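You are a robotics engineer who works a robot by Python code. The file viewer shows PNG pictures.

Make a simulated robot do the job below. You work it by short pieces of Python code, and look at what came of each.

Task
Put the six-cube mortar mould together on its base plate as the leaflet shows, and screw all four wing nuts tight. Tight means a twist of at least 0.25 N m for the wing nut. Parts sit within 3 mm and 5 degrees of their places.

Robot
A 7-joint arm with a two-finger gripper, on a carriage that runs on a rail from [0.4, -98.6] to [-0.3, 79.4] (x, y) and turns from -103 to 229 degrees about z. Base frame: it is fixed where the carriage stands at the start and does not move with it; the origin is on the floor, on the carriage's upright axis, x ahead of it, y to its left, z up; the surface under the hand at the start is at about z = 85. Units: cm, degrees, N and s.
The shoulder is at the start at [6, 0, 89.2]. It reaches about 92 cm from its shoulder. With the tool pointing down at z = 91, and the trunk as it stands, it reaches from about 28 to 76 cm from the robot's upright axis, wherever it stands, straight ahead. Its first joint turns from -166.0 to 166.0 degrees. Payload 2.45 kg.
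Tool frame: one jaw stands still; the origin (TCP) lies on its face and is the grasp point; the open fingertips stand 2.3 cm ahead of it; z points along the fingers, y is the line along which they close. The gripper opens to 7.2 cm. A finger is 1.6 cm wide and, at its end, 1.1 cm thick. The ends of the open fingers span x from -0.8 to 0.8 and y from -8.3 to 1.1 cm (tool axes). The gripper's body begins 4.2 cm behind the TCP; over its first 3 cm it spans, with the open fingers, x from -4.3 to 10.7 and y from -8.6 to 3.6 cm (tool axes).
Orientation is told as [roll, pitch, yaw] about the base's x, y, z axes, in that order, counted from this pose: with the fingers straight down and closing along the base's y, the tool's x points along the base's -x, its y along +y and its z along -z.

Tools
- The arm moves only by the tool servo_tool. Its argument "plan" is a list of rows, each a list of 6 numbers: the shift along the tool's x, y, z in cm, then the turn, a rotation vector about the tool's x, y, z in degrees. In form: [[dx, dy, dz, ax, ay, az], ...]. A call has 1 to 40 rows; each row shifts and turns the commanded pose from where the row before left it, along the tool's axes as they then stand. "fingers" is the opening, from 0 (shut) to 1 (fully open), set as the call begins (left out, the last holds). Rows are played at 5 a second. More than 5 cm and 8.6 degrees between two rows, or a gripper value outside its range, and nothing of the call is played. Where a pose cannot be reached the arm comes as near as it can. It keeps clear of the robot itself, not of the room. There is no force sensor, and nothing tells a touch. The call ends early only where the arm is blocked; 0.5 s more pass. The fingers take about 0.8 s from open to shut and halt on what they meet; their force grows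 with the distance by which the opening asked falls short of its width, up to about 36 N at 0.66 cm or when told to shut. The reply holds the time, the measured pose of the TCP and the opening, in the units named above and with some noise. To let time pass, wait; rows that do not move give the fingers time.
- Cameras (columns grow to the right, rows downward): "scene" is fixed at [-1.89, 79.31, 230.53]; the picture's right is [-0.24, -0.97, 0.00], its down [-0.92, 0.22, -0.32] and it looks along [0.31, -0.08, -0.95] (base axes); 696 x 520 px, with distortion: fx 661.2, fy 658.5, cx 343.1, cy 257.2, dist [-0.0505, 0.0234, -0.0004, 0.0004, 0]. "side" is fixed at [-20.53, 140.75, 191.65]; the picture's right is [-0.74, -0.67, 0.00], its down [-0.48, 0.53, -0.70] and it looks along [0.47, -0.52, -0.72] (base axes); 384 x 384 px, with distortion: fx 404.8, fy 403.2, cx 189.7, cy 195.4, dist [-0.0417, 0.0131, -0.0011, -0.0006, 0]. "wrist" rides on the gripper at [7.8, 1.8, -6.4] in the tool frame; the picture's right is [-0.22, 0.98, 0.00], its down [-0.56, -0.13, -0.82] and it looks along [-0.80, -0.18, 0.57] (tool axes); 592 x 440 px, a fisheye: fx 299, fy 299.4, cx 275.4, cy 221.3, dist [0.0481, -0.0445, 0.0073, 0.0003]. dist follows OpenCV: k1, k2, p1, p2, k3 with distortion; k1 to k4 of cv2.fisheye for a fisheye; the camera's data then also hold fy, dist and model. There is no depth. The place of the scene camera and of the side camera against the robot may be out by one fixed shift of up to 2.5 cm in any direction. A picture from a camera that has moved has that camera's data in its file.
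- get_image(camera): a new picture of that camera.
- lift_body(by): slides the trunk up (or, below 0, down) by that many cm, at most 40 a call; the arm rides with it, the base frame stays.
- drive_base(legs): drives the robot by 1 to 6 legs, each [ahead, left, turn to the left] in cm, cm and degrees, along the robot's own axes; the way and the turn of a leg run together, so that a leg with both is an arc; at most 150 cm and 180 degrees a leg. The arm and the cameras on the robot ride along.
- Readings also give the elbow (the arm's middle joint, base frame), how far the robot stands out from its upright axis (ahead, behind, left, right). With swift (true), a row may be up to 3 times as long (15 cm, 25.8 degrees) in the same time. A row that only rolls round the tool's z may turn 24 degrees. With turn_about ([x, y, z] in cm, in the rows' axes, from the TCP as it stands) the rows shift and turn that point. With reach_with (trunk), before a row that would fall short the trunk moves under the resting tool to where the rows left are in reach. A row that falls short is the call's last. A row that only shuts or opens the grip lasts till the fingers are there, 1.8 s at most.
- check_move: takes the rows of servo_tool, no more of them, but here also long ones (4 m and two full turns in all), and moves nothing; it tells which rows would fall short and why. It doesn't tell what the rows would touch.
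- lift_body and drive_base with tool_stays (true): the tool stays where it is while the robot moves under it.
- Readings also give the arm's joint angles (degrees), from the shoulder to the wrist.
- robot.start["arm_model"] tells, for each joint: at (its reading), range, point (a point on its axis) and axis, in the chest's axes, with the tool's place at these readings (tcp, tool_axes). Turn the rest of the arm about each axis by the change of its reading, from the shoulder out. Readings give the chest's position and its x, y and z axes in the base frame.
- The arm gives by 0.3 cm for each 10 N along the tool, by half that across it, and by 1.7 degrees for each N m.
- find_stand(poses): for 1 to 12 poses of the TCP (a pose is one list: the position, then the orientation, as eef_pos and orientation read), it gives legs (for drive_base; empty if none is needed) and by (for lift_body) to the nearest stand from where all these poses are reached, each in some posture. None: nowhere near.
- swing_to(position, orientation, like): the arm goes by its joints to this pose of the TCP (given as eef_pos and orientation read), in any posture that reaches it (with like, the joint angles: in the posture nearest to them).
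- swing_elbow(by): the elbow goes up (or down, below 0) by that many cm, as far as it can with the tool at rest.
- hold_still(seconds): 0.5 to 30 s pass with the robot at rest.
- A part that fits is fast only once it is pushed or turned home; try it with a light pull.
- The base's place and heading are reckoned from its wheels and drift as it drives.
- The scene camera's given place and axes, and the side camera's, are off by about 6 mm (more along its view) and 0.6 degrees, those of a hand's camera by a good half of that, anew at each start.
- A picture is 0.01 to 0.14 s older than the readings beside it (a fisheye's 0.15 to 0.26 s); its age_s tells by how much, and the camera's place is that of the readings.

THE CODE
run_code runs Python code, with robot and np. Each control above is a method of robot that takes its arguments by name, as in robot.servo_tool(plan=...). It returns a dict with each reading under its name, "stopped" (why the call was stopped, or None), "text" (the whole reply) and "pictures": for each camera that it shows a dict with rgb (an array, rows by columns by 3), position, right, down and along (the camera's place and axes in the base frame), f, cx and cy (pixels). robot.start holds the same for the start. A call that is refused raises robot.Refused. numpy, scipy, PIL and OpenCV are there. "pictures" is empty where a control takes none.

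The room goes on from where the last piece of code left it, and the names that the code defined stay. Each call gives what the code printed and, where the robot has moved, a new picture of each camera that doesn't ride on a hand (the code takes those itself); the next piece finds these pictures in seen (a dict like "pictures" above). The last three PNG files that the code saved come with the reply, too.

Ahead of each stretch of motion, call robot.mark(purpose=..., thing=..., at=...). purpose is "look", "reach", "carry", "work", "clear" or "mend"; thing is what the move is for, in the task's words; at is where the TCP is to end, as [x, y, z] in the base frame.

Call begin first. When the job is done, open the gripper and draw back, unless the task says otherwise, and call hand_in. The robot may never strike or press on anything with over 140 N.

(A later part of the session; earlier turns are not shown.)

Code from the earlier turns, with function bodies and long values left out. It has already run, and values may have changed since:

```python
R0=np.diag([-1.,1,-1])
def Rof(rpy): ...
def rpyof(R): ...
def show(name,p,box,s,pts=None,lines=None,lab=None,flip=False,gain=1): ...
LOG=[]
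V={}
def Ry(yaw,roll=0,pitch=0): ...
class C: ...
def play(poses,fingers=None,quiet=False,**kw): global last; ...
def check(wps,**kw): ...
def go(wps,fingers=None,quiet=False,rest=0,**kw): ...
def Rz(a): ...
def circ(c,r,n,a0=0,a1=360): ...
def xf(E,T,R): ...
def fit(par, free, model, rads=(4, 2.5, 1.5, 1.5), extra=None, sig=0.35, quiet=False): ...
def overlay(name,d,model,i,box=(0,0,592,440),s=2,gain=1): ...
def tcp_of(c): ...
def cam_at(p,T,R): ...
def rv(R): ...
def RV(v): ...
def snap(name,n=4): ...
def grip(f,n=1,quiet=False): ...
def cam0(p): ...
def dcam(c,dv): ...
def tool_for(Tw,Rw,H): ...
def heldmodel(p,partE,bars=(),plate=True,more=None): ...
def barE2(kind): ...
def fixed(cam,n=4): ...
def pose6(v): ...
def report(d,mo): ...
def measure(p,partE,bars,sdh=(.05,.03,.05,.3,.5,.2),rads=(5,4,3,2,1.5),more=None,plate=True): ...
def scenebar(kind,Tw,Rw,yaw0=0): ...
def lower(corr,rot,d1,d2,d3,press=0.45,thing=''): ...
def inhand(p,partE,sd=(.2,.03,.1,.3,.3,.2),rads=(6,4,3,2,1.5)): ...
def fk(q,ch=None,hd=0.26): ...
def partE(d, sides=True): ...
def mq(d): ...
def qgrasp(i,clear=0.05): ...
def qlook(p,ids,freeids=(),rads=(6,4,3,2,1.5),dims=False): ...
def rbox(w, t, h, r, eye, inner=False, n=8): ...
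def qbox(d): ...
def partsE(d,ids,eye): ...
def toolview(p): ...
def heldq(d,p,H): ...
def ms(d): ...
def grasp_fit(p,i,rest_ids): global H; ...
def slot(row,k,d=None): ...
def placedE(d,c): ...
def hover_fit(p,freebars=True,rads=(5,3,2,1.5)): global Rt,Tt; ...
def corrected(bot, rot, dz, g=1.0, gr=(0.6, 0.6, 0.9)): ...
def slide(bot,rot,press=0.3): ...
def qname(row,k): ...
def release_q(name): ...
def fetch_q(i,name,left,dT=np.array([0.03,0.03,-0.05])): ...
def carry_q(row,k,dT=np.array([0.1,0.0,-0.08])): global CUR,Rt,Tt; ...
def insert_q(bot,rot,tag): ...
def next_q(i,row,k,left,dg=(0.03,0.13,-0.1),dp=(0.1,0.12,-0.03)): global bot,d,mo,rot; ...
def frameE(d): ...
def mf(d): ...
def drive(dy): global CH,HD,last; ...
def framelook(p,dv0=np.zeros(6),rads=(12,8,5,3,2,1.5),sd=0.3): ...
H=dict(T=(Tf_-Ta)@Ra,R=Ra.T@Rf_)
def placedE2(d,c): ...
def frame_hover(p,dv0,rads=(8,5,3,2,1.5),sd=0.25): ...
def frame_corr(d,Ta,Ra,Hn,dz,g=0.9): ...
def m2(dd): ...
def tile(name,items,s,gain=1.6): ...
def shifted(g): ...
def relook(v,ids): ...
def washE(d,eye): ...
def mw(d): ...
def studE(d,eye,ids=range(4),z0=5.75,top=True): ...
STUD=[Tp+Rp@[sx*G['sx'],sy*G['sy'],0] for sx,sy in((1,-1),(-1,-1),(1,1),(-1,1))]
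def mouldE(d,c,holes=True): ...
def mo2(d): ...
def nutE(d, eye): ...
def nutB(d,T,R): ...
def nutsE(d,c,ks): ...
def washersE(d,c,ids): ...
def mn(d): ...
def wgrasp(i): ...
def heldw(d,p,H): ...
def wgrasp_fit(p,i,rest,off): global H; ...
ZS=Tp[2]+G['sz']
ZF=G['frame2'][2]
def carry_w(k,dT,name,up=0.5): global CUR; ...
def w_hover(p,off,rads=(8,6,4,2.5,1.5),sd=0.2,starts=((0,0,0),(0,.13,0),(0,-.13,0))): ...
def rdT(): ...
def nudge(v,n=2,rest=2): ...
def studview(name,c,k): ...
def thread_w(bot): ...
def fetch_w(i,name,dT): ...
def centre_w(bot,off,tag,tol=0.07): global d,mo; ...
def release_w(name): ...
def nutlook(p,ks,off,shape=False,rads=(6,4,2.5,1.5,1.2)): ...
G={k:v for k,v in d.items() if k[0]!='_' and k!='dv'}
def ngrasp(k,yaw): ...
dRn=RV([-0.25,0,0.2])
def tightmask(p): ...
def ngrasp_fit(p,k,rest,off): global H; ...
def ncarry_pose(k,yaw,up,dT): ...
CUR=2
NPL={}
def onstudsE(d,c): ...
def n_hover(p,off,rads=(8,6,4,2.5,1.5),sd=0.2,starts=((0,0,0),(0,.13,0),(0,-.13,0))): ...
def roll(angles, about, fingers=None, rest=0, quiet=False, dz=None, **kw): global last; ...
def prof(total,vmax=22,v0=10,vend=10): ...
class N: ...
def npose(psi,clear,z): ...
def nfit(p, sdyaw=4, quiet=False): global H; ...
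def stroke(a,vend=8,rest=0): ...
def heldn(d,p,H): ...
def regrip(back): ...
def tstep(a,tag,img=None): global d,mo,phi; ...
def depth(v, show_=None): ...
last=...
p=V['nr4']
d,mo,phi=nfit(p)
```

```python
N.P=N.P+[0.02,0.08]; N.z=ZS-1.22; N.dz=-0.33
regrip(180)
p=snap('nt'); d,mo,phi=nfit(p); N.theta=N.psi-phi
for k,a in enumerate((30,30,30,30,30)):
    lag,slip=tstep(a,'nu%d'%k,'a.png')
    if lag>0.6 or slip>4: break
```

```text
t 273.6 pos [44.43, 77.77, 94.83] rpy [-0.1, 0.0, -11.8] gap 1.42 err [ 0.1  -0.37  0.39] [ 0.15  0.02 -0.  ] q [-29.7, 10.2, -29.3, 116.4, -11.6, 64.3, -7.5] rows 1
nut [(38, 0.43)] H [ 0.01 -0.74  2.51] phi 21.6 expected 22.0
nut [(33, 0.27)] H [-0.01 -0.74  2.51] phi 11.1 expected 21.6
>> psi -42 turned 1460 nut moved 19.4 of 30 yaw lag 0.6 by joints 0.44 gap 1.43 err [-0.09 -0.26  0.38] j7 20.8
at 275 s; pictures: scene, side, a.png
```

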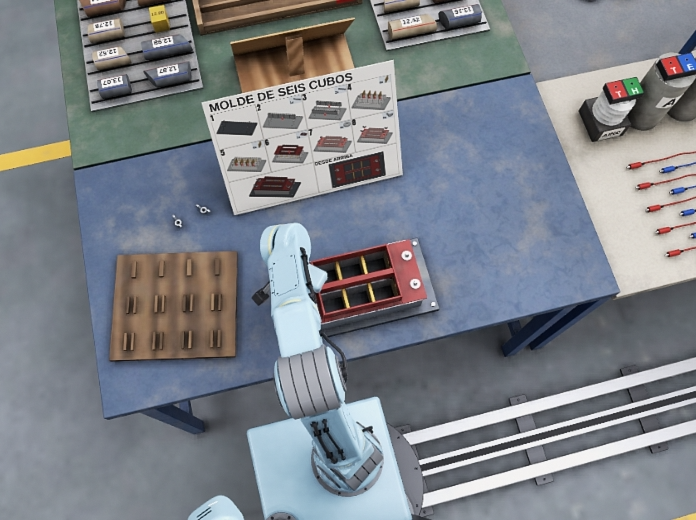

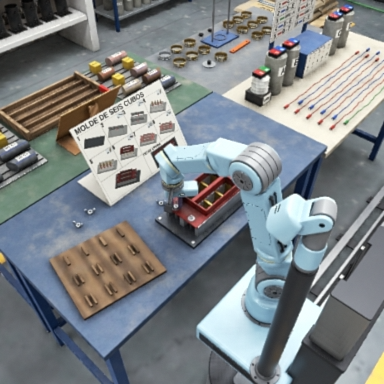

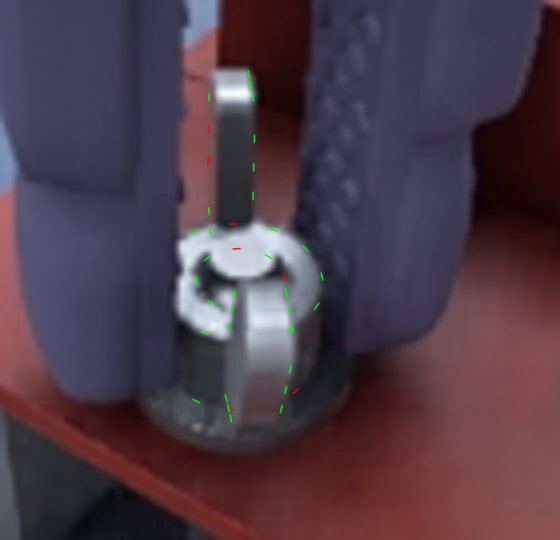

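```python
def tstep(a,tag,img=None):
    global d,mo,phi
    an=prof(a,10,6,4); roll(an,[H['T'][0],-0.73],rest=2,quiet=True); N.psi-=a
    lag=rv(Rof(last['orientation'])@C.R.T)[2]
    p=snap(tag); th0=N.theta; N.theta=N.psi-phi; d,mo,phi=nfit(p); N.theta=N.psi-phi; N.turned+=th0-N.theta; N.z-=(th0-N.theta)/2880
    if img: overlay(img,d,mo,0,(280,200,420,335),4,gain=1.2)
    _,jr=fk(last['joint angles'],CH,HD)
    print('>> psi',N.psi,'turned',round(N.turned),'nut moved',round(th0-N.theta,1),'of',a,'yaw lag',round(lag,2),'by joints',round(rv(jr@C.R.T)[2],2),'gap',last['finger_gap'],'err',np.array(last['eef_pos'])-C.T,'j7',last['joint angles'][6]); return lag,a-(th0-N.theta)
lag,slip=tstep(32,'nv','a.png')
for l in LOG[-26:]:
    if 'cR' in l: print(l['time'],l['eef_pos']-l['cT'],l['chest position'],l['trunk travel left (down, up)'])
```

```text
nut [(29, 0.27)] H [-0.06 -0.72  2.47] phi -21.1 expected 11.1
>> psi -74 turned 1460 nut moved -0.2 of 32 yaw lag -0.1 by joints -0.18 gap 1.39 err [-0.14 -0.29  0.39] j7 50.8
217.1 [-0.17 -0.12  0.17] [-0.38, 74.71, 89.15] [-37.4, 21.6]
222.4 [-0.04 -0.17  0.12] [-0.39, 74.69, 89.15] [-37.4, 21.6]
223.1 [-0.06 -0.02  0.  ] [-0.38, 74.69, 89.15] [-37.4, 21.6]
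228.6 [-0.04 -0.05  0.05] [-0.36, 74.71, 89.15] [-37.4, 21.6]
233.6 [-0.04 -0.16  0.11] [-0.37, 74.7, 89.15] [-37.4, 21.6]
234.4 [-0.08 -0.1   0.15] [-0.36, 74.69, 89.15] [-37.4, 21.6]
238.5 [-0.02 -0.17  0.27] [-0.37, 74.69, 89.14] [-37.4, 21.6]
244.2 [-0.06 -0.15  0.2 ] [-0.39, 74.69, 89.15] [-37.4, 21.6]
245.7 [-0.16 -0.23  0.12] [-0.37, 74.72, 89.15] [-37.4, 21.6]
250.3 [-0.14 -0.14  0.2 ] [-0.38, 74.71, 89.15] [-37.4, 21.6]
251.4 [-0.27 -0.18  0.28] [-0.4, 74.7, 89.15] [-37.4, 21.6]
252.3 [-0.18 -0.15  0.25] [-0.39, 74.7, 89.15] [-37.4, 21.6]
253.3 [-0.17 -0.16  0.19] [-0.4, 74.71, 89.15] [-37.4, 21.6]
254.2 [-0.08 -0.04  0.18] [-0.39, 74.72, 89.15] [-37.4, 21.6]
258.8 [-0.08 -0.15  0.29] [-0.37, 74.7, 89.15] [-37.4, 21.6]
259.6 [-0.03 -0.26  0.22] [-0.36, 74.69, 89.15] [-37.4, 21.6]
261.4 [ 0.01 -0.3   0.22] [-0.37, 74.67, 89.17] [-37.4, 21.6]
262.9 [-0.07 -0.27  0.27] [-0.36, 74.66, 89.17] [-37.4, 21.6]
264.4 [ 0.02 -0.3   0.19] [-0.39, 74.66, 89.14] [-37.4, 21.6]
265.8 [-0.2  -0.41  0.31] [-0.38, 74.69, 89.14] [-37.4, 21.6]
267.3 [-0.15 -0.28  0.36] [-0.38, 74.7, 89.14] [-37.4, 21.6]
268.6 [-0.11 -0.2   0.21] [-0.38, 74.7, 89.14] [-37.4, 21.6]
272.8 [ 0.14 -0.1   0.43] [-0.38, 74.7, 89.17] [-37.4, 21.6]
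273.6 [ 0.1  -0.37  0.39] [-0.39, 74.67, 89.17] [-37.4, 21.6]
274.9 [-0.09 -0.26  0.38] [-0.38, 74.68, 89.17] [-37.4, 21.6]
276.4 [-0.14 -0.29  0.39] [-0.4, 74.69, 89.17] [-37.4, 21.6]
at 276 s; pictures: scene, side, a.png
```

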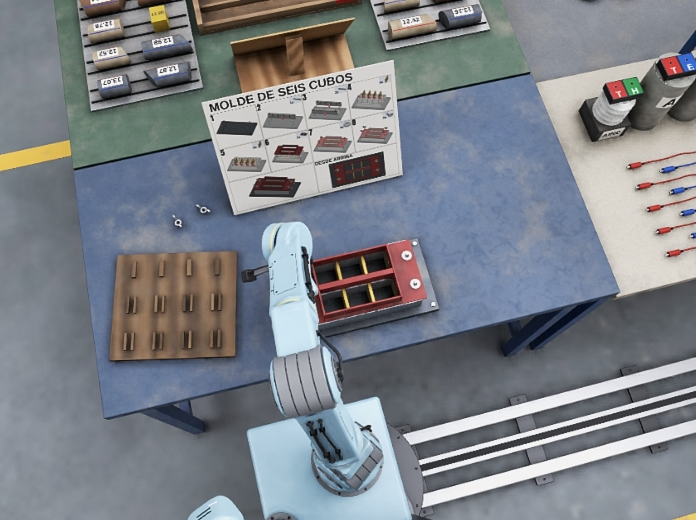

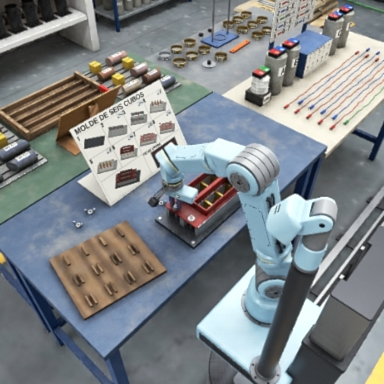

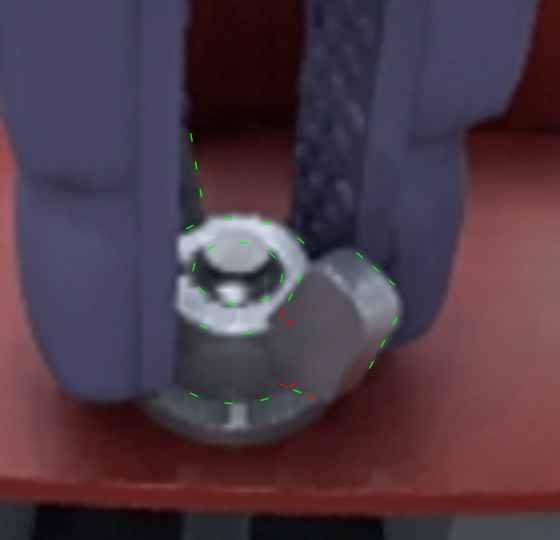

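```python
for k,a in enumerate((13,4,4)):
    lag,slip=tstep(a,'nw%d'%k,'a.png')
    if lag>0.95: break
```

```text
nut [(26, 0.45)] H [-0.04 -0.74  2.46] phi -33.0 expected -21.1
>> psi -87 turned 1461 nut moved 1.1 of 13 yaw lag 0.3 by joints 0.38 gap 1.44 err [-0.09 -0.26  0.38] j7 62.8
nut [(26, 0.29)] H [-0.04 -0.73  2.45] phi -33.1 expected -33.0
>> psi -91 turned 1465 nut moved 3.9 of 4 yaw lag 0.8 by joints 0.7 gap 1.44 err [-0.09 -0.26  0.38] j7 66.1
nut [(30, 0.37)] H [-0.03 -0.74  2.44] phi -33.7 expected -33.1
>> psi -95 turned 1468 nut moved 3.4 of 4 yaw lag 0.8 by joints 0.77 gap 1.44 err [-0.2  -0.28  0.34] j7 69.8
at 279 s; pictures: scene, side, a.png
```

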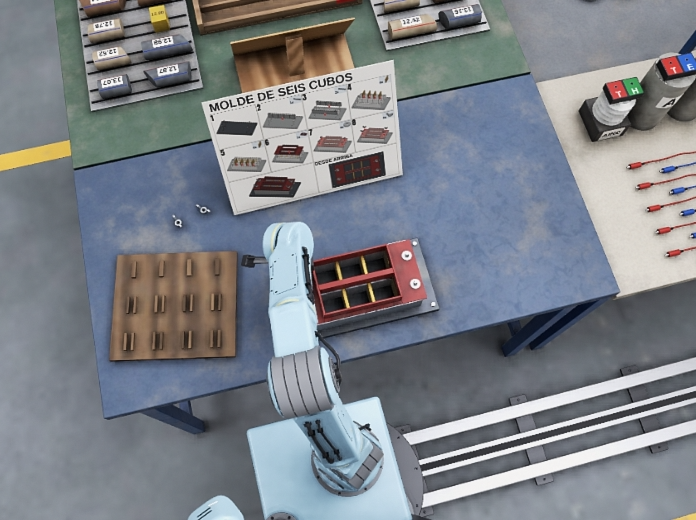

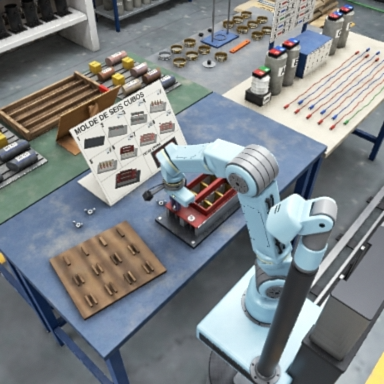

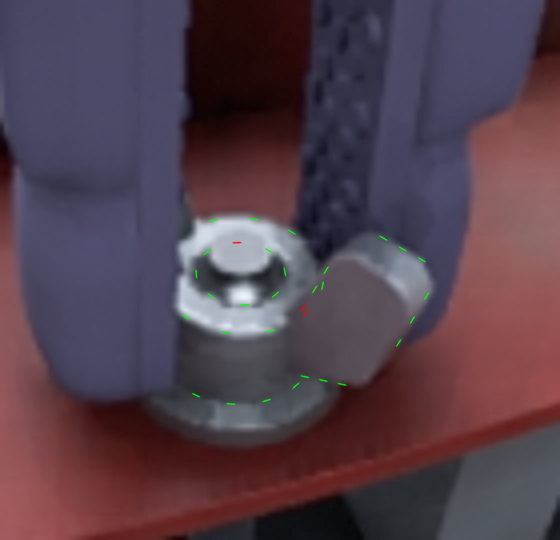

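```python
lag,slip=tstep(8,'nx','a.png')
```

```text
nut [(27, 0.32)] H [-0.01 -0.75  2.44] phi -34.7 expected -33.7
>> psi -103 turned 1475 nut moved 7.0 of 8 yaw lag 1.0 by joints 1.17 gap 1.5 err [-0.14 -0.22  0.31] j7 76.9
at 280 s; pictures: scene, side, a.png
```

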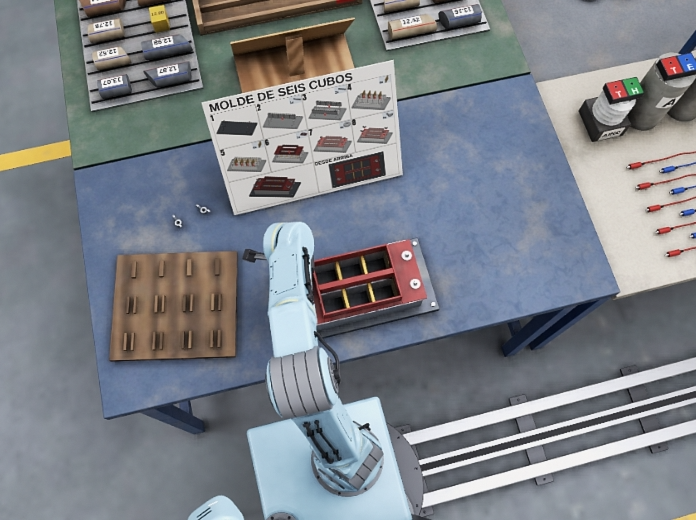

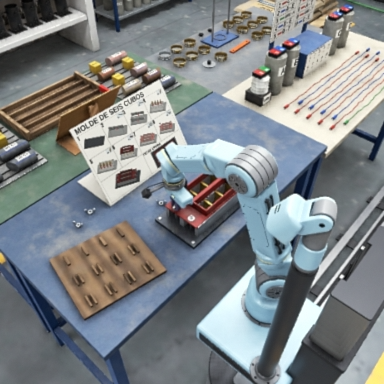

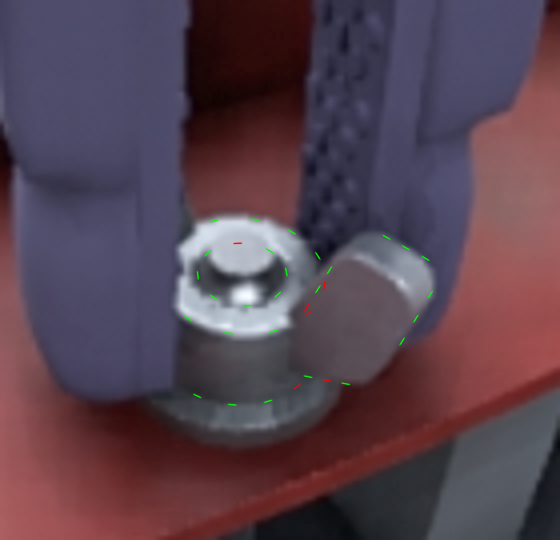

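```python
NPL[2]=N.theta; TQ={2:1.05}
def release_n(name):
    robot.mark(purpose='clear',thing=name,at=(C.T+[0,0,4]).tolist())
    P=C.T+C.R@[H['T'][0],-0.73,0]; R=C.R@Rz(-3); t=P-R@[H['T'][0],-0.73,0]; y=R[:,1]
    return [(t,R),(t+y*0.2,R),(t+y*0.35+[0,0,0.7],R),(t+y*0.38+[0,0,2.0],R)]
ps=release_n('first wing nut'); play(ps,fingers=0.38)
C.T=C.T+[-0.03,-0.15,0.3]
K4=G['n4'][2]-180-22.5; Tg,Rg=ngrasp('n4',K4); dT=np.array([-0.03,0.35,-0.1]); y=Rg[:,1]
robot.mark(purpose='reach',thing='second wing nut',at=Tg.tolist())
t=C.T.copy(); wps=[(t+[1,0,1.5],RV([0,0,-6])@C.R),(np.array([51.5,75,98]),Ry(-152)),(Tg+dT+y*0.35+[0,0,7],dRn@Rg),(Tg+dT+y*0.35+[0,0,2.8],dRn@Rg)]
check(wps+[(Tg+dT,Rg)])
go(wps,blend=1.0,vend=0.6,rest=2)
p=snap('oa'); d,mo,Ta,Ra=nutlook(p,['n4'],np.array([-0.08,0.2,-0.03])); overlay('a.png',d,mo,0,(0,110,592,440),2)
```

```text
t 281.1 pos [45.28, 77.02, 96.69] rpy [0.2, -0.3, -99.6] gap 2.74 err [-0.01 -0.22  0.25] [-0.08 -0.15  0.2 ] q [-39.1, 11.4, -42.0, 112.9, -10.4, 69.0, 74.7] rows 4
every row is in reach
t 283.9 pos [53.85, 73.83, 90.32] rpy [-0.3, 0.0, -166.2] gap 2.74 err [-0.03 -0.19  0.02] [ 0.54  0.07 -0.02] q [-35.1, 32.7, -52.9, 103.0, 10.7, 70.1, 118.3] rows 13
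[(35, 0.19)] tcp [53.81 73.69 90.37] [  -0.26    0.02 -166.12] cmd-act [ 0.07  0.33 -0.07] [-0.51 -0.04 -0.06] rd-act [-0.01  0.13 -0.02]
at 284 s; pictures: scene, side, a.png
```

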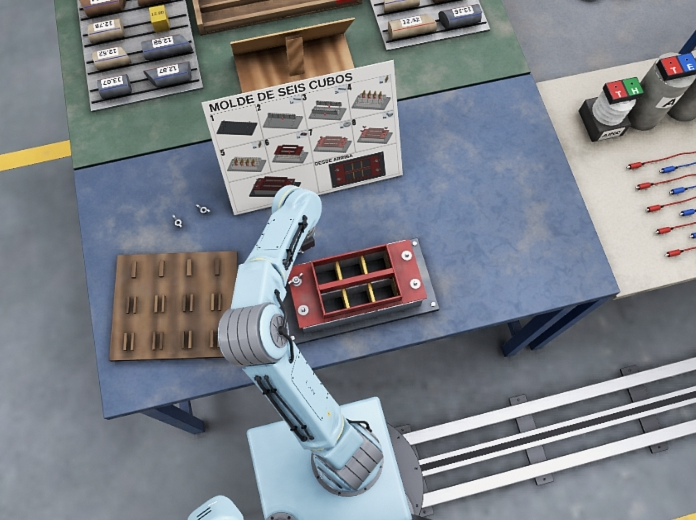

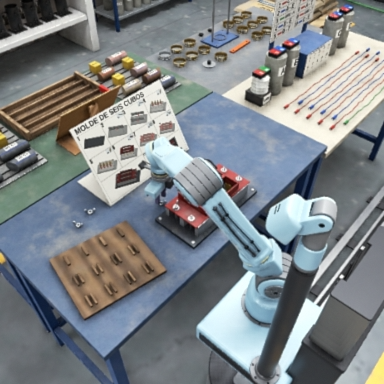

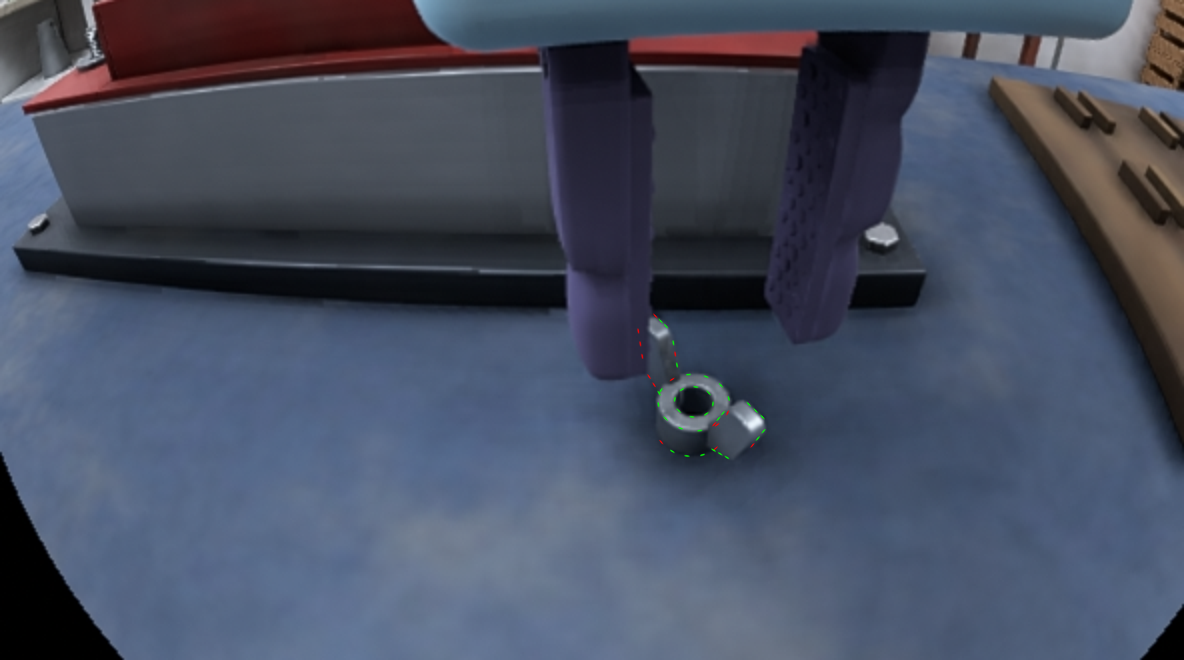

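```python
def take_n(k,yaw,Ta,Ra,rest,tag):
    Tg,Rg=ngrasp(k,yaw); dT=C.T-Ta; y=Rg[:,1]; R=RV(0.6*rv(C.R@Ra.T))@Rg; off=rdT()-Ta
    go([(Tg+dT+y*0.25+[0,0,0.9],R),(Tg+dT,R)],v=1.2,blend=0.4,vend=0.4); grip(0,2)
    p=snap(tag); d,mo=ngrasp_fit(p,k,rest,off); overlay('b.png',d,mo,0,(280,200,420,330),4,gain=1.2)
    w=Ry(0)@H['R'][:,0]; N.phi=((-np.degrees(np.arctan2(w[1],w[0]))+90)%180)-90; print('phi',N.phi)
take_n('n4',K4,Ta,Ra,[],'ob')
def carry_n(k,psi0,psi1,name,dT,via):
    global CUR
    CUR=k; Th,Rh=ncarry_pose(k,psi1,0.3,np.array(dT)); t=C.T.copy()
    robot.mark(purpose='carry',thing=name,at=(Th-[0,0,1.1]).tolist())
    pts=[np.array(v,float) for v in via]+[np.r_[Th[:2],98.6]]; L=np.cumsum([np.linalg.norm(b-a) for a,b in zip([t+[0,0,5]]+pts[:-1],pts)])
    wps=[(t+[0,0,5],C.R)]+[(q,dRn@Ry(psi0+(psi1-psi0)*l/L[-1])) for q,l in zip(pts,L)]+[(Th,Rh)]
    check(wps); go(wps,blend=1.0,vend=0.4,rest=2,w=8.4); N.psi=psi1
if 1.3<last['finger_gap']<1.6 and abs(H['T'][0])<0.3:
    dRn=RV([-0.35,0,0.1])
    carry_n(1,K4,40,'second wing nut',[0.1,0.15,-0.05],[(52.5,71,98.5),(46,61,99.3),(40,54,99.3)])
    p=snap('oc'); tightmask(p); d,mo,bot,off=n_hover(p,np.array([0.0,0.1,-0.08])); overlay('a.png',d,mo,0,(0,110,592,440),2)
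```

```text
t 284.9 pos [53.9, 74.36, 87.75] rpy [-0.2, 0.0, -166.2] gap 2.74 err [0.01 0.02 0.22] [0.5  0.07 0.22] q [-34.6, 34.8, -51.5, 105.0, 14.6, 66.1, 118.0] rows 3
t 285.8 pos [53.89, 74.36, 87.75] rpy [-0.1, 0.0, -166.7] gap 1.37 err [-0.    0.02  0.22] [ 0.4   0.05 -0.28] q [-34.7, 34.9, -51.7, 105.0, 14.7, 66.2, 118.3] rows 2
grasp [(28, 0.29)] H [-0.12 -0.73  2.38] [ 0.25 -0.83  0.15] cmd-act [ 0.01  0.15 -0.18] rd-act [-0.04  0.12  0.01]
phi -22.393976157286033
every row is in reach
t 292.1 pos [36.83, 52.28, 96.26] rpy [-0.1, -0.1, 39.7] gap 1.37 err [-0.14 -0.12 -0.04] [ 0.34 -0.14 -0.4 ] q [14.4, 8.2, -24.6, 115.5, -14.1, 66.7, -98.2] rows 31
hover [(293, 0.41), (27, 0.18)] bottom rel tip [ 0.08 -0.09  0.36] tilt [-1.03 -0.37] dh [-0.    0.01  0.    0.05 -0.16 -0.26] cmd-act [ 0.02  0.24 -0.11] [-0.31  0.09  0.5 ] rd-act [-0.11  0.11 -0.13]
at 292 s; pictures: scene, side, b.png, a.png
```

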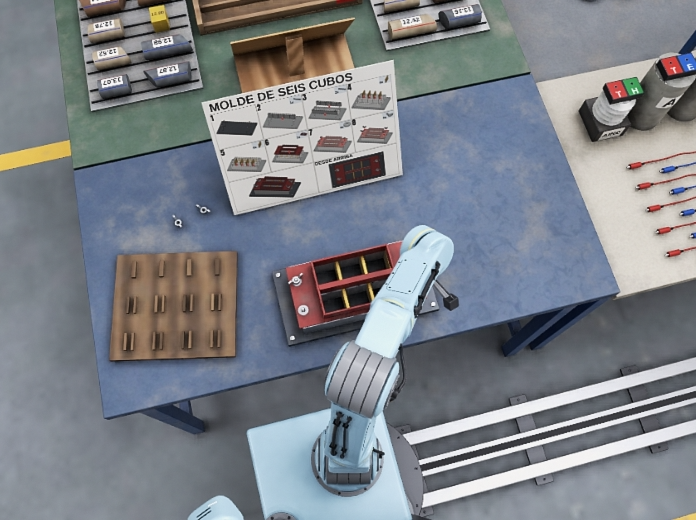

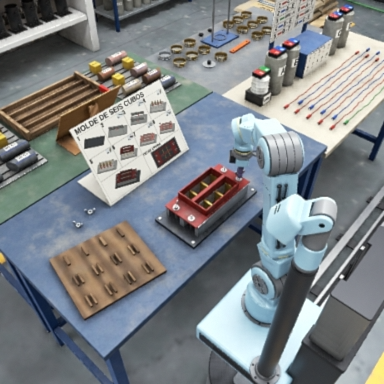

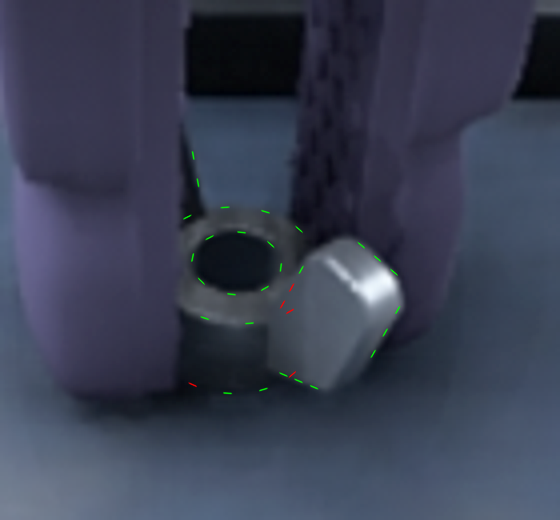

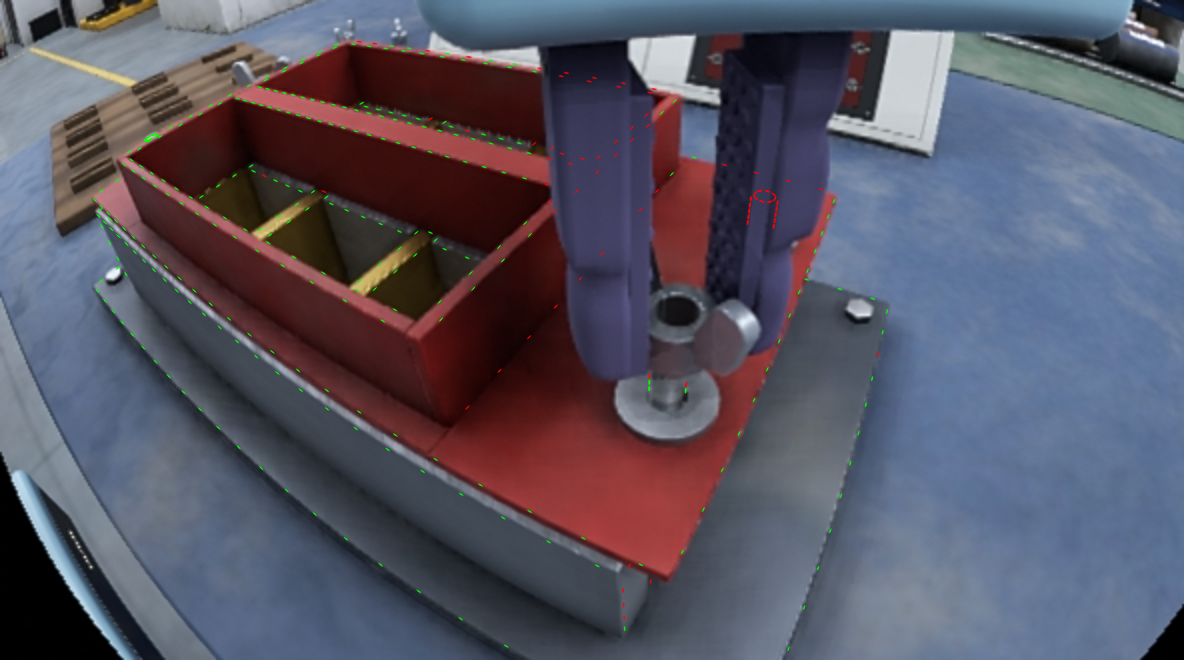

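```python
def n_hover(p,off,rads=(8,6,4,2.5,1.5),sd=0.2,starts=((0,0,0),(0,.13,0),(0,-.13,0)),quiet=False):
    c0=cam0(p); pr=rdT()-off; best=None
    def mo(d):
        c=dcam(c0,d['dv']); T,R=tcp_of(c); hv,Th,Rh=heldn(d,p,H); E,B=mouldE(d,c,holes=False); hb=[(T+R@Th,R@Rh,[-.85,-.85,-.03],[.85,.85,1.0]),(T+R@Th,R@Rh,[-2,-.27,.3],[2,.27,2.2])]
        Es=studE(d,c['position'],[i for i in range(4) if i not in NPL],z0=5.95); return [(c,np.vstack([E,Es,Es,Es]),B+hb+onstudsE(d,c)[1],p['mask']),hv]
    for s0 in starts:
        d=fit(dict(G,dv=np.r_[pr+s0-p['T'],0,0,0.0],dh=np.zeros(6)),dict(dv=np.array([sd]*3+[.2]*3),dh=np.array([.02,.01,.02,.3,.5,1]),frame2=np.array([.05,.05,.02,.2])),mo,rads=rads,quiet=True)
        sc=d['_fit'][0][0]/(0.3+d['_fit'][0][1])
        if best is None or sc>best[0]: best=(sc,d)
        if d['_fit'][0][1]<0.27 and d['_fit'][0][0]>110: break
    d=best[1]
    Ta,Ra=tcp_of(dcam(c0,d['dv'])); _,Th,Rh=heldn(d,p,H); bot=Ta+Ra@Th-np.r_[STUD[CUR][:2],ZS]
    print('hover',d['_fit'],'bottom rel tip',np.round(bot,3),'frame',d['frame2']-G['frame2'],'dh',d['dh'],'cmd-act',C.T-Ta,rv(C.R@Ra.T),'rd-act',rdT()-Ta); return d,mo,bot,rdT()-Ta
d,mo,bot,off=n_hover(p,np.array([-0.08,0.1,-0.1]))
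c=mo(d)[0][0]; show('a.png',c,(290,240,400,340),8,gain=1.3,lines=[circ([*STUD[CUR][:2],ZF+.29],1.15,36,0,359.9)[:,:3],circ([*STUD[CUR][:2],ZF+.29],0.39,24,0,359.9)[:,:3]])
```

```text
hover [(293, 0.25), (27, 0.18)] bottom rel tip [ 0.04 -0.13  0.29] frame [-0.13 -0.1   0.01  0.05] dh [-0.    0.01  0.    0.05 -0.16 -0.26] cmd-act [ 0.08  0.28 -0.03] [-0.34  0.52  0.44] rd-act [-0.05  0.15 -0.05]
at 292 s; pictures: a.png
```

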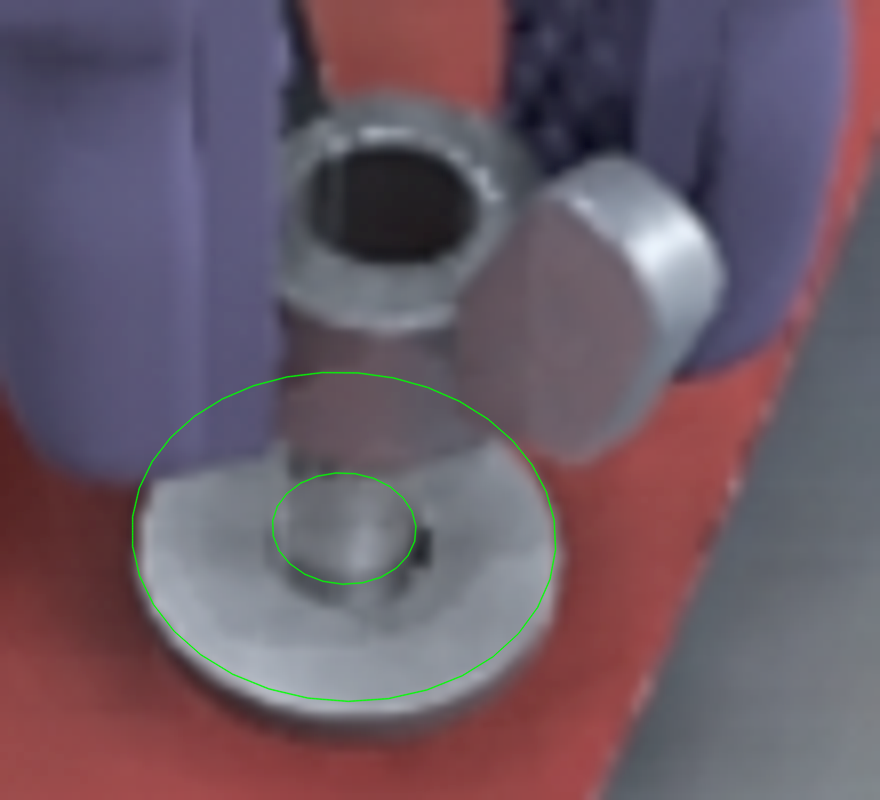

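```python
Sn=fixed('scene')
def msf(d):
    E,B=mouldE(d,Sn); k=(E[:,1]>62)|(E[:,0]>47.5)&(E[:,1]>57); return [(Sn,E[k],B,None)]
dd=fit(G,dict(frame2=np.array([.1,.1,.01,.3])),msf,rads=(1.5,1.2,1)); print(dd['frame2']-G['frame2'])
G['frame2']=np.r_[(0.6*dd['frame2']+0.4*d['frame2'])[:2],G['frame2'][2],(0.6*dd['frame2']+0.4*d['frame2'])[3]]
nudge([-0.05,0.07,-0.2])
p=snap('od'); tightmask(p); d,mo,bot,off=n_hover(p,np.array([-0.08,0.13,-0.08]))
c=mo(d)[0][0]; show('a.png',c,(290,240,400,340),6,gain=1.3,lines=[circ([*STUD[CUR][:2],ZF+.29],1.15,36,0,359.9)[:,:3]])
```

```text
[(235, 0.14)]
  frame2 [40.839, 64.286, 92.18, -0.023] +- [0.013, 0.013, 0.01, 0.113]
[ 0.01 -0.01  0.   -0.11]
t 293.0 pos [36.86, 52.44, 95.85] rpy [-0.2, -0.1, 40.2] gap 1.37 err [-0.06 -0.03 -0.25] [ 0.26 -0.2   0.1 ] q [14.4, 8.3, -24.5, 115.9, -13.8, 66.1, -98.4] rows 4
hover [(280, 0.23), (27, 0.14)] bottom rel tip [0.08 0.03 0.  ] frame [-0.11 -0.07  0.02  0.11] dh [-0.    0.01  0.    0.09 -0.16 -0.32] cmd-act [0.   0.2  0.06] [-0.32  0.69 -0.06] rd-act [-0.06  0.14 -0.12]
at 293 s; pictures: scene, side, a.png
```

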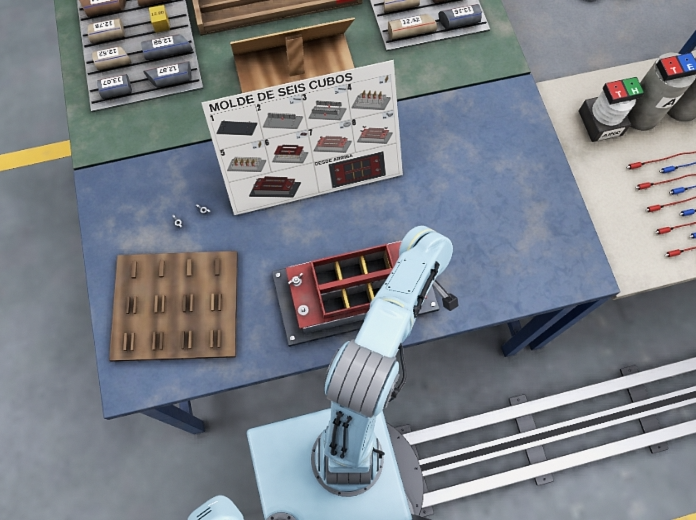

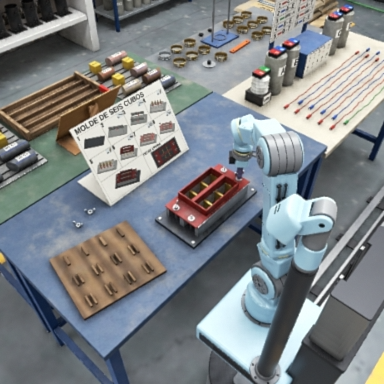

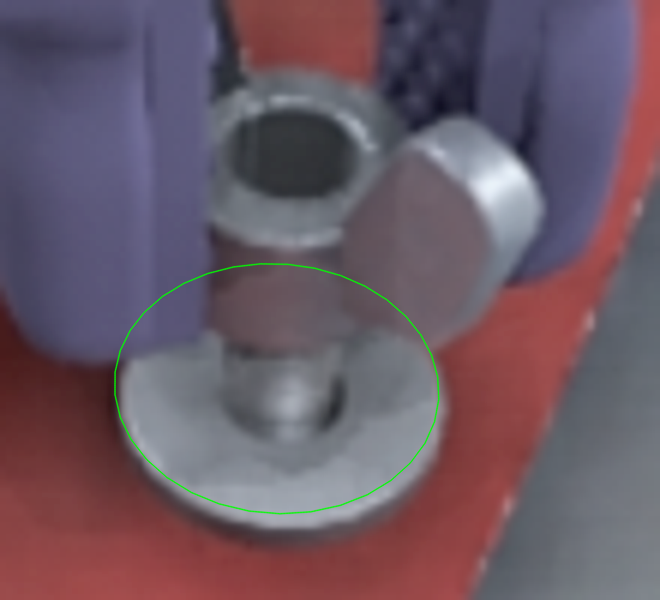

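```python
G['frame2']=np.r_[dd['frame2'][:2],G['frame2'][2],0.05]
def n_hover(p,off,rads=(8,6,4,2.5,1.5),sd=0.2,starts=((0,0,0),(0,.13,0),(0,-.13,0))):
    c0=cam0(p); pr=rdT()-off; best=None
    def mo(d):
        c=dcam(c0,d['dv']); T,R=tcp_of(c); hv,Th,Rh=heldn(d,p,H); E,B=mouldE(d,c,holes=False); hb=[(T+R@Th,R@Rh,[-.85,-.85,-.03],[.85,.85,1.0]),(T+R@Th,R@Rh,[-2,-.27,.3],[2,.27,2.2])]
        Es=studE(d,c['position'],[i for i in range(4) if i not in NPL],z0=5.95); Tw=np.r_[STUD[CUR][:2]+d['wo'],ZF+0.29]; e=c['position']-Tw; a=np.degrees(np.arctan2(e[1],e[0]))
        Ew=circ(Tw,1.15,24,a-100,a+100); wb=[b for b,i in zip(onstudsE(d,c)[1],range(99)) if np.linalg.norm(b[0][:2]-STUD[CUR][:2])>1]
        return [(c,np.vstack([E,Es,Es,Ew,Ew]),B+hb+wb,p['mask']),hv]
    for s0 in starts:
        d=fit(dict(G,dv=np.r_[pr+s0-p['T'],0,0,0.0],dh=np.zeros(6),wo=np.zeros(2)),dict(dv=np.array([sd]*3+[.08,.08,.15]),dh=np.array([.02,.01,.02,.3,.5,1]),wo=.02),mo,rads=rads,quiet=True)
        sc=d['_fit'][0][0]/(0.3+d['_fit'][0][1])
        if best is None or sc>best[0]: best=(sc,d)
        if d['_fit'][0][1]<0.27 and d['_fit'][0][0]>110: break
    d=best[1]
    Ta,Ra=tcp_of(dcam(c0,d['dv'])); _,Th,Rh=heldn(d,p,H); bot=Ta+Ra@Th-np.r_[STUD[CUR][:2],ZS]
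    print('hover',d['_fit'],'bottom rel tip',np.round(bot,3),'wo',d['wo'],'dh',d['dh'],'cmd-act',C.T-Ta,rv(C.R@Ra.T),'rd-act',rdT()-Ta); return d,mo,bot,rdT()-Ta
d,mo,bot,off=n_hover(p,np.array([-0.08,0.13,-0.12]))
def set_on(bot,tag):
    global d,mo
    t=C.T+[-0.85*bot[0],-0.85*bot[1],0]; D=bot[2]+0.72+0.2; zs=np.linspace(0,D,int(np.ceil(D/0.2))+1)
    play([(t+[0,0,-z],C.R) for z in zs]+[(t+[0,0,-D],C.R)]*2)
    p=snap(tag); tightmask(p); d,mo,b,off=n_hover(p,np.array([-0.08,0.13,-0.08])); show('a.png',p,(280,210,400,335),5,gain=1.2); return b
bot=set_on(bot,'oe')
```

```text
hover [(333, 0.29), (27, 0.14)] bottom rel tip [0.12 0.05 0.08] wo [ 0.   -0.04] dh [-0.    0.01  0.    0.09 -0.16 -0.32] cmd-act [-0.06  0.17 -0.03] [-0.23  0.16  0.  ] rd-act [-0.12  0.11 -0.2 ]
t 294.9 pos [36.88, 52.46, 95.16] rpy [-0.3, -0.1, 40.2] gap 1.38 err [0.06 0.03 0.06] [ 0.19 -0.27  0.1 ] q [14.6, 8.8, -24.4, 116.8, -12.9, 64.3, -98.3] rows 9
hover [(278, 0.3), (25, 0.18)] bottom rel tip [ 0.06  0.   -0.71] wo [-0.   -0.04] dh [-0.01  0.01 -0.    0.08 -0.26 -0.2 ] cmd-act [-0.1   0.18 -0.24] [-0.2   0.23 -0.05] rd-act [-0.05  0.17 -0.13]
at 295 s; pictures: scene, side, a.png
```

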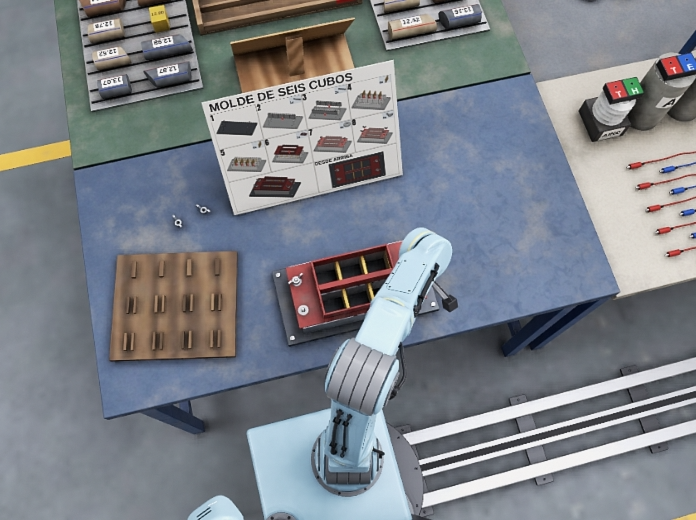

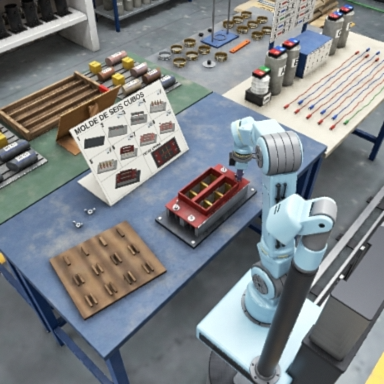

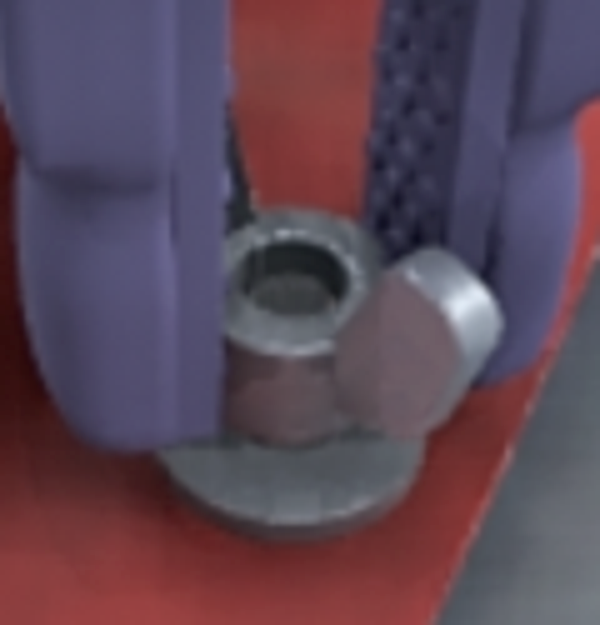

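```python
def start_n(name):
    robot.mark(purpose='work',thing=name,at=C.T.tolist())
    N.theta=N.psi-N.phi; N.turned=0; N.z=ZS-0.72; N.P=(C.T+C.R@H['T'])[:2]; N.tilt=C.R@Ry(N.psi).T; N.fresh=False
    N.dz=C.T[2]+0.17-(N.z+H['T'][2])
def after_stroke(tag,deep=False):
    global d,mo,phi
    p=snap(tag,2); exp=N.psi-N.theta; exp=(exp+90)%180-90; d,mo,phi=nfit(p); slip=exp-phi; N.theta=N.psi-phi; N.turned-=slip
    if deep: d2,_,b,_=n_hover(p,np.array([-0.08,0.15,-0.08]),starts=((0,0,0),)); print('depth',round(b[2],2),'expected',round(N.z-ZS,2))
    print('>> turned',round(N.turned),'slip',round(slip,1)); return abs(slip)<6
def cycle(back,fwd,tag,deep=False,vend=8):
    global d,mo,phi
    regrip(back); p=snap(tag+'g',2); th=N.theta; exp=(N.psi-N.theta+90)%180-90; d,mo,phi=nfit(p); N.theta=N.psi-phi; N.turned+=phi-exp
    if not(abs(H['T'][0])<0.3 and 1.3<last['finger_gap']<1.6 and abs(phi-exp)<8 and H['T'][2]<2.7): overlay('a.png',d,mo,0,(280,200,420,335),5,gain=1.2); print('odd grip'); return False
    N.P=N.P+0.8*(C.R@[H['T'][0],0,0])[:2]; N.dz-=0.8*(H['T'][2]-2.34)
    stroke(fwd,vend=vend,rest=2 if deep else 0); return after_stroke(tag,deep)
start_n('second wing nut'); print(N.dz,N.P-STUD[CUR][:2])
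stroke(252,rest=2); ok=after_stroke('o1',True)
ok=ok and cycle(225,225,'o2') and cycle(315,315,'o3',True)
show('a.png',V['o3'] if 'o3' in V else V['o1'],(280,210,400,335),5,gain=1.2)
```

```text
-0.06341440004702292 [-0.05  0.16]
t 299.2 pos [37.07, 51.32, 95.1] rpy [0.1, 0.0, 148.0] gap 1.36 err [-0.03  0.05  0.08] [ 0.27  0.05 -0.1 ] q [-23.4, 27.9, -80.8, 115.3, 10.0, 75.0, 120.4]
nut [(28, 0.2)] H [-0.12 -0.71  2.38] phi -22.9 expected -22.4
hover [(266, 0.33), (28, 0.18)] bottom rel tip [ 0.    0.01 -0.81] wo [-0.   -0.05] dh [-0.    0.   -0.01  0.08 -0.44 -0.26] cmd-act [-0.07  0.15 -0.22] [-0.2  -0.07 -0.41] rd-act [-0.1   0.16 -0.12]
depth -0.81 expected -0.81
>> turned 251 slip 0.5
t 304.3 pos [37.13, 52.71, 95.11] rpy [0.0, 0.1, 13.0] gap 1.41 err [-0.07  0.   -0.01] [ 0.33  0.1  -0.1 ] q [6.7, 9.9, -33.0, 116.6, -11.3, 64.9, -72.8] rows 1
nut [(39, 0.37)] H [-0.14 -0.73  2.39] phi 21.8 expected 22.1
t 308.5 pos [37.13, 51.32, 95.09] rpy [0.3, 0.0, 148.0] gap 1.37 err [-0.11 -0.02  0.04] [ 0.1   0.16 -0.1 ] q [-25.0, 36.8, -89.9, 115.2, 15.6, 82.7, 108.5]
nut [(37, 0.34)] H [-0.14 -0.71  2.39] phi 22.4 expected 21.8
>> turned 477 slip -0.6
t 315.4 pos [36.72, 51.78, 95.08] rpy [0.1, -0.1, 102.9] gap 1.4 err [0.   0.   0.07] [ 0.42  0.12 -0.2 ] q [11.6, 9.7, -29.0, 116.3, -12.0, 65.0, -163.4] rows 1
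nut [(31, 0.51)] H [-0.01 -0.74  2.43] phi -22.4 expected -22.6
t 320.7 pos [37.07, 51.41, 95.07] rpy [0.0, 0.0, 147.5] gap 1.33 err [0.02 0.09 0.17] [ 0.35 -0.   -0.6 ] q [-24.2, 45.8, -97.2, 115.6, 19.4, 92.1, 96.6]
nut [(29, 0.19)] H [-0.01 -0.7   2.44] phi -23.3 expected -22.4
hover [(276, 0.32), (30, 0.2)] bottom rel tip [ 0.01 -0.01 -0.97] wo [-0.01 -0.05] dh [-0.    0.   -0.01  0.12 -0.38 -0.38] cmd-act [-0.03  0.15 -0.23] [-0.16 -0.    0.12] rd-act [-0.05  0.18 -0.05]
depth -0.97 expected -1.0
>> turned 791 slip 0.9
at 321 s; pictures: scene, side, a.png
```

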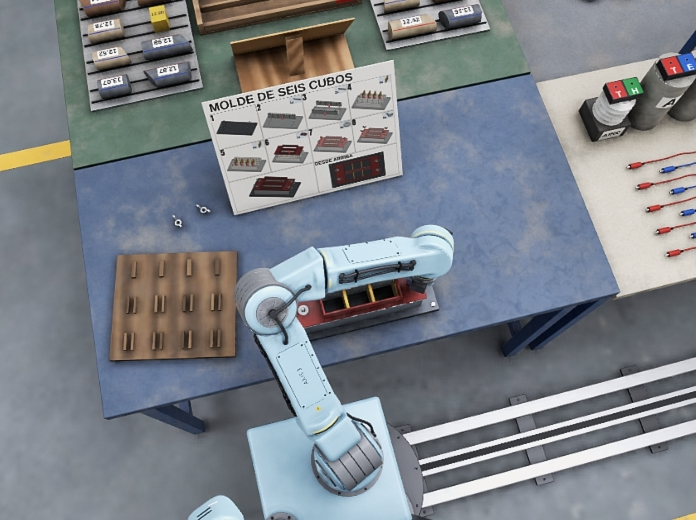

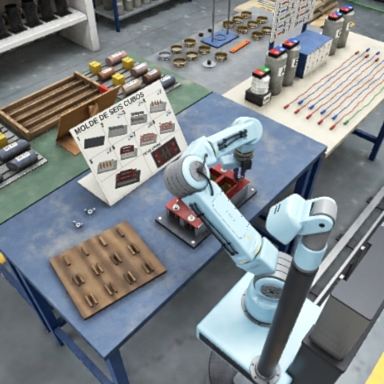

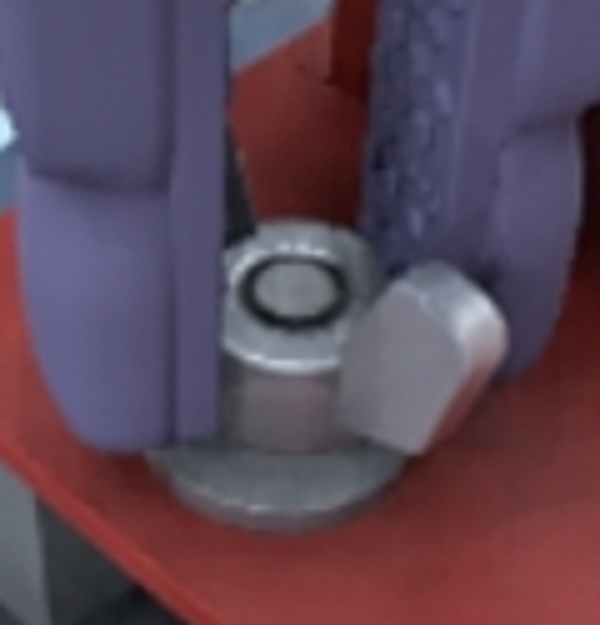

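```python
print([l['elbow'] for l in LOG[-7:]])
ok=cycle(225,225,'o4'); print(last['elbow'])
if ok and last['elbow'][2]>110: ok=cycle(315,300,'o5',True); print(last['elbow'])
show('a.png',V['o5'] if 'o5' in V else V['o4'],(280,210,400,335),5,gain=1.2)
```

```text
[[25.0, 79.16, 125.05], [15.71, 71.75, 128.66], [15.71, 71.75, 128.66], [29.47, 81.76, 121.55], [15.17, 71.1, 128.54], [15.27, 71.09, 128.54], [33.49, 83.54, 117.68]]
t 326.1 pos [37.21, 52.58, 95.07] rpy [-0.2, 0.3, 12.8] gap 1.43 err [-0.1  -0.16  0.25] [ 0.09  0.25 -0.3 ] q [-3.0, 11.2, -44.2, 116.6, -8.6, 65.2, -75.6] rows 1
nut [(37, 0.5)] H [-0.05 -0.73  2.54] phi 22.3 expected 21.7
t 329.9 pos [37.07, 51.25, 95.14] rpy [0.2, 0.0, 147.8] gap 1.35 err [-0.11 -0.15  0.39] [ 0.18  0.11 -0.3 ] q [-23.3, 50.2, -100.4, 115.4, 20.0, 97.5, 90.6]
nut [(35, 0.34)] H [-0.06 -0.7   2.54] phi 22.6 expected 22.3
>> turned 1017 slip -0.3
[35.16, 83.69, 115.64]
t 335.9 pos [36.7, 51.83, 94.93] rpy [0.0, -0.1, 102.7] gap 1.43 err [-0.06  0.04  0.34] [ 0.45  0.02 -0.4 ] q [8.8, 10.1, -32.3, 116.4, -11.1, 64.9, -164.1] rows 1
nut [(31, 0.3)] H [ 0.04 -0.74  2.47] phi -22.0 expected -22.4
t 341.0 pos [37.15, 51.21, 94.81] rpy [0.0, -0.1, 162.6] gap 1.37 err [-0.08 -0.02  0.32] [ 0.38  0.09 -0.5 ] q [-22.2, 53.6, -102.4, 115.5, 20.7, 101.5, 71.3]
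nut [(29, 0.37)] H [ 0.03 -0.71  2.48] phi -23.1 expected -22.0
hover [(237, 0.26), (28, 0.32)] bottom rel tip [ 0.03  0.01 -1.16] wo [ 0.01 -0.03] dh [-0.01  0.   -0.01  0.11 -0.35 -0.23] cmd-act [-0.    0.12 -0.51] [-0.29 -0.11  0.2 ] rd-act [-0.1   0.09 -0.15]
depth -1.16 expected -1.18
>> turned 1316 slip 1.1
[36.65, 83.82, 114.09]
at 341 s; pictures: scene, side, a.png
```

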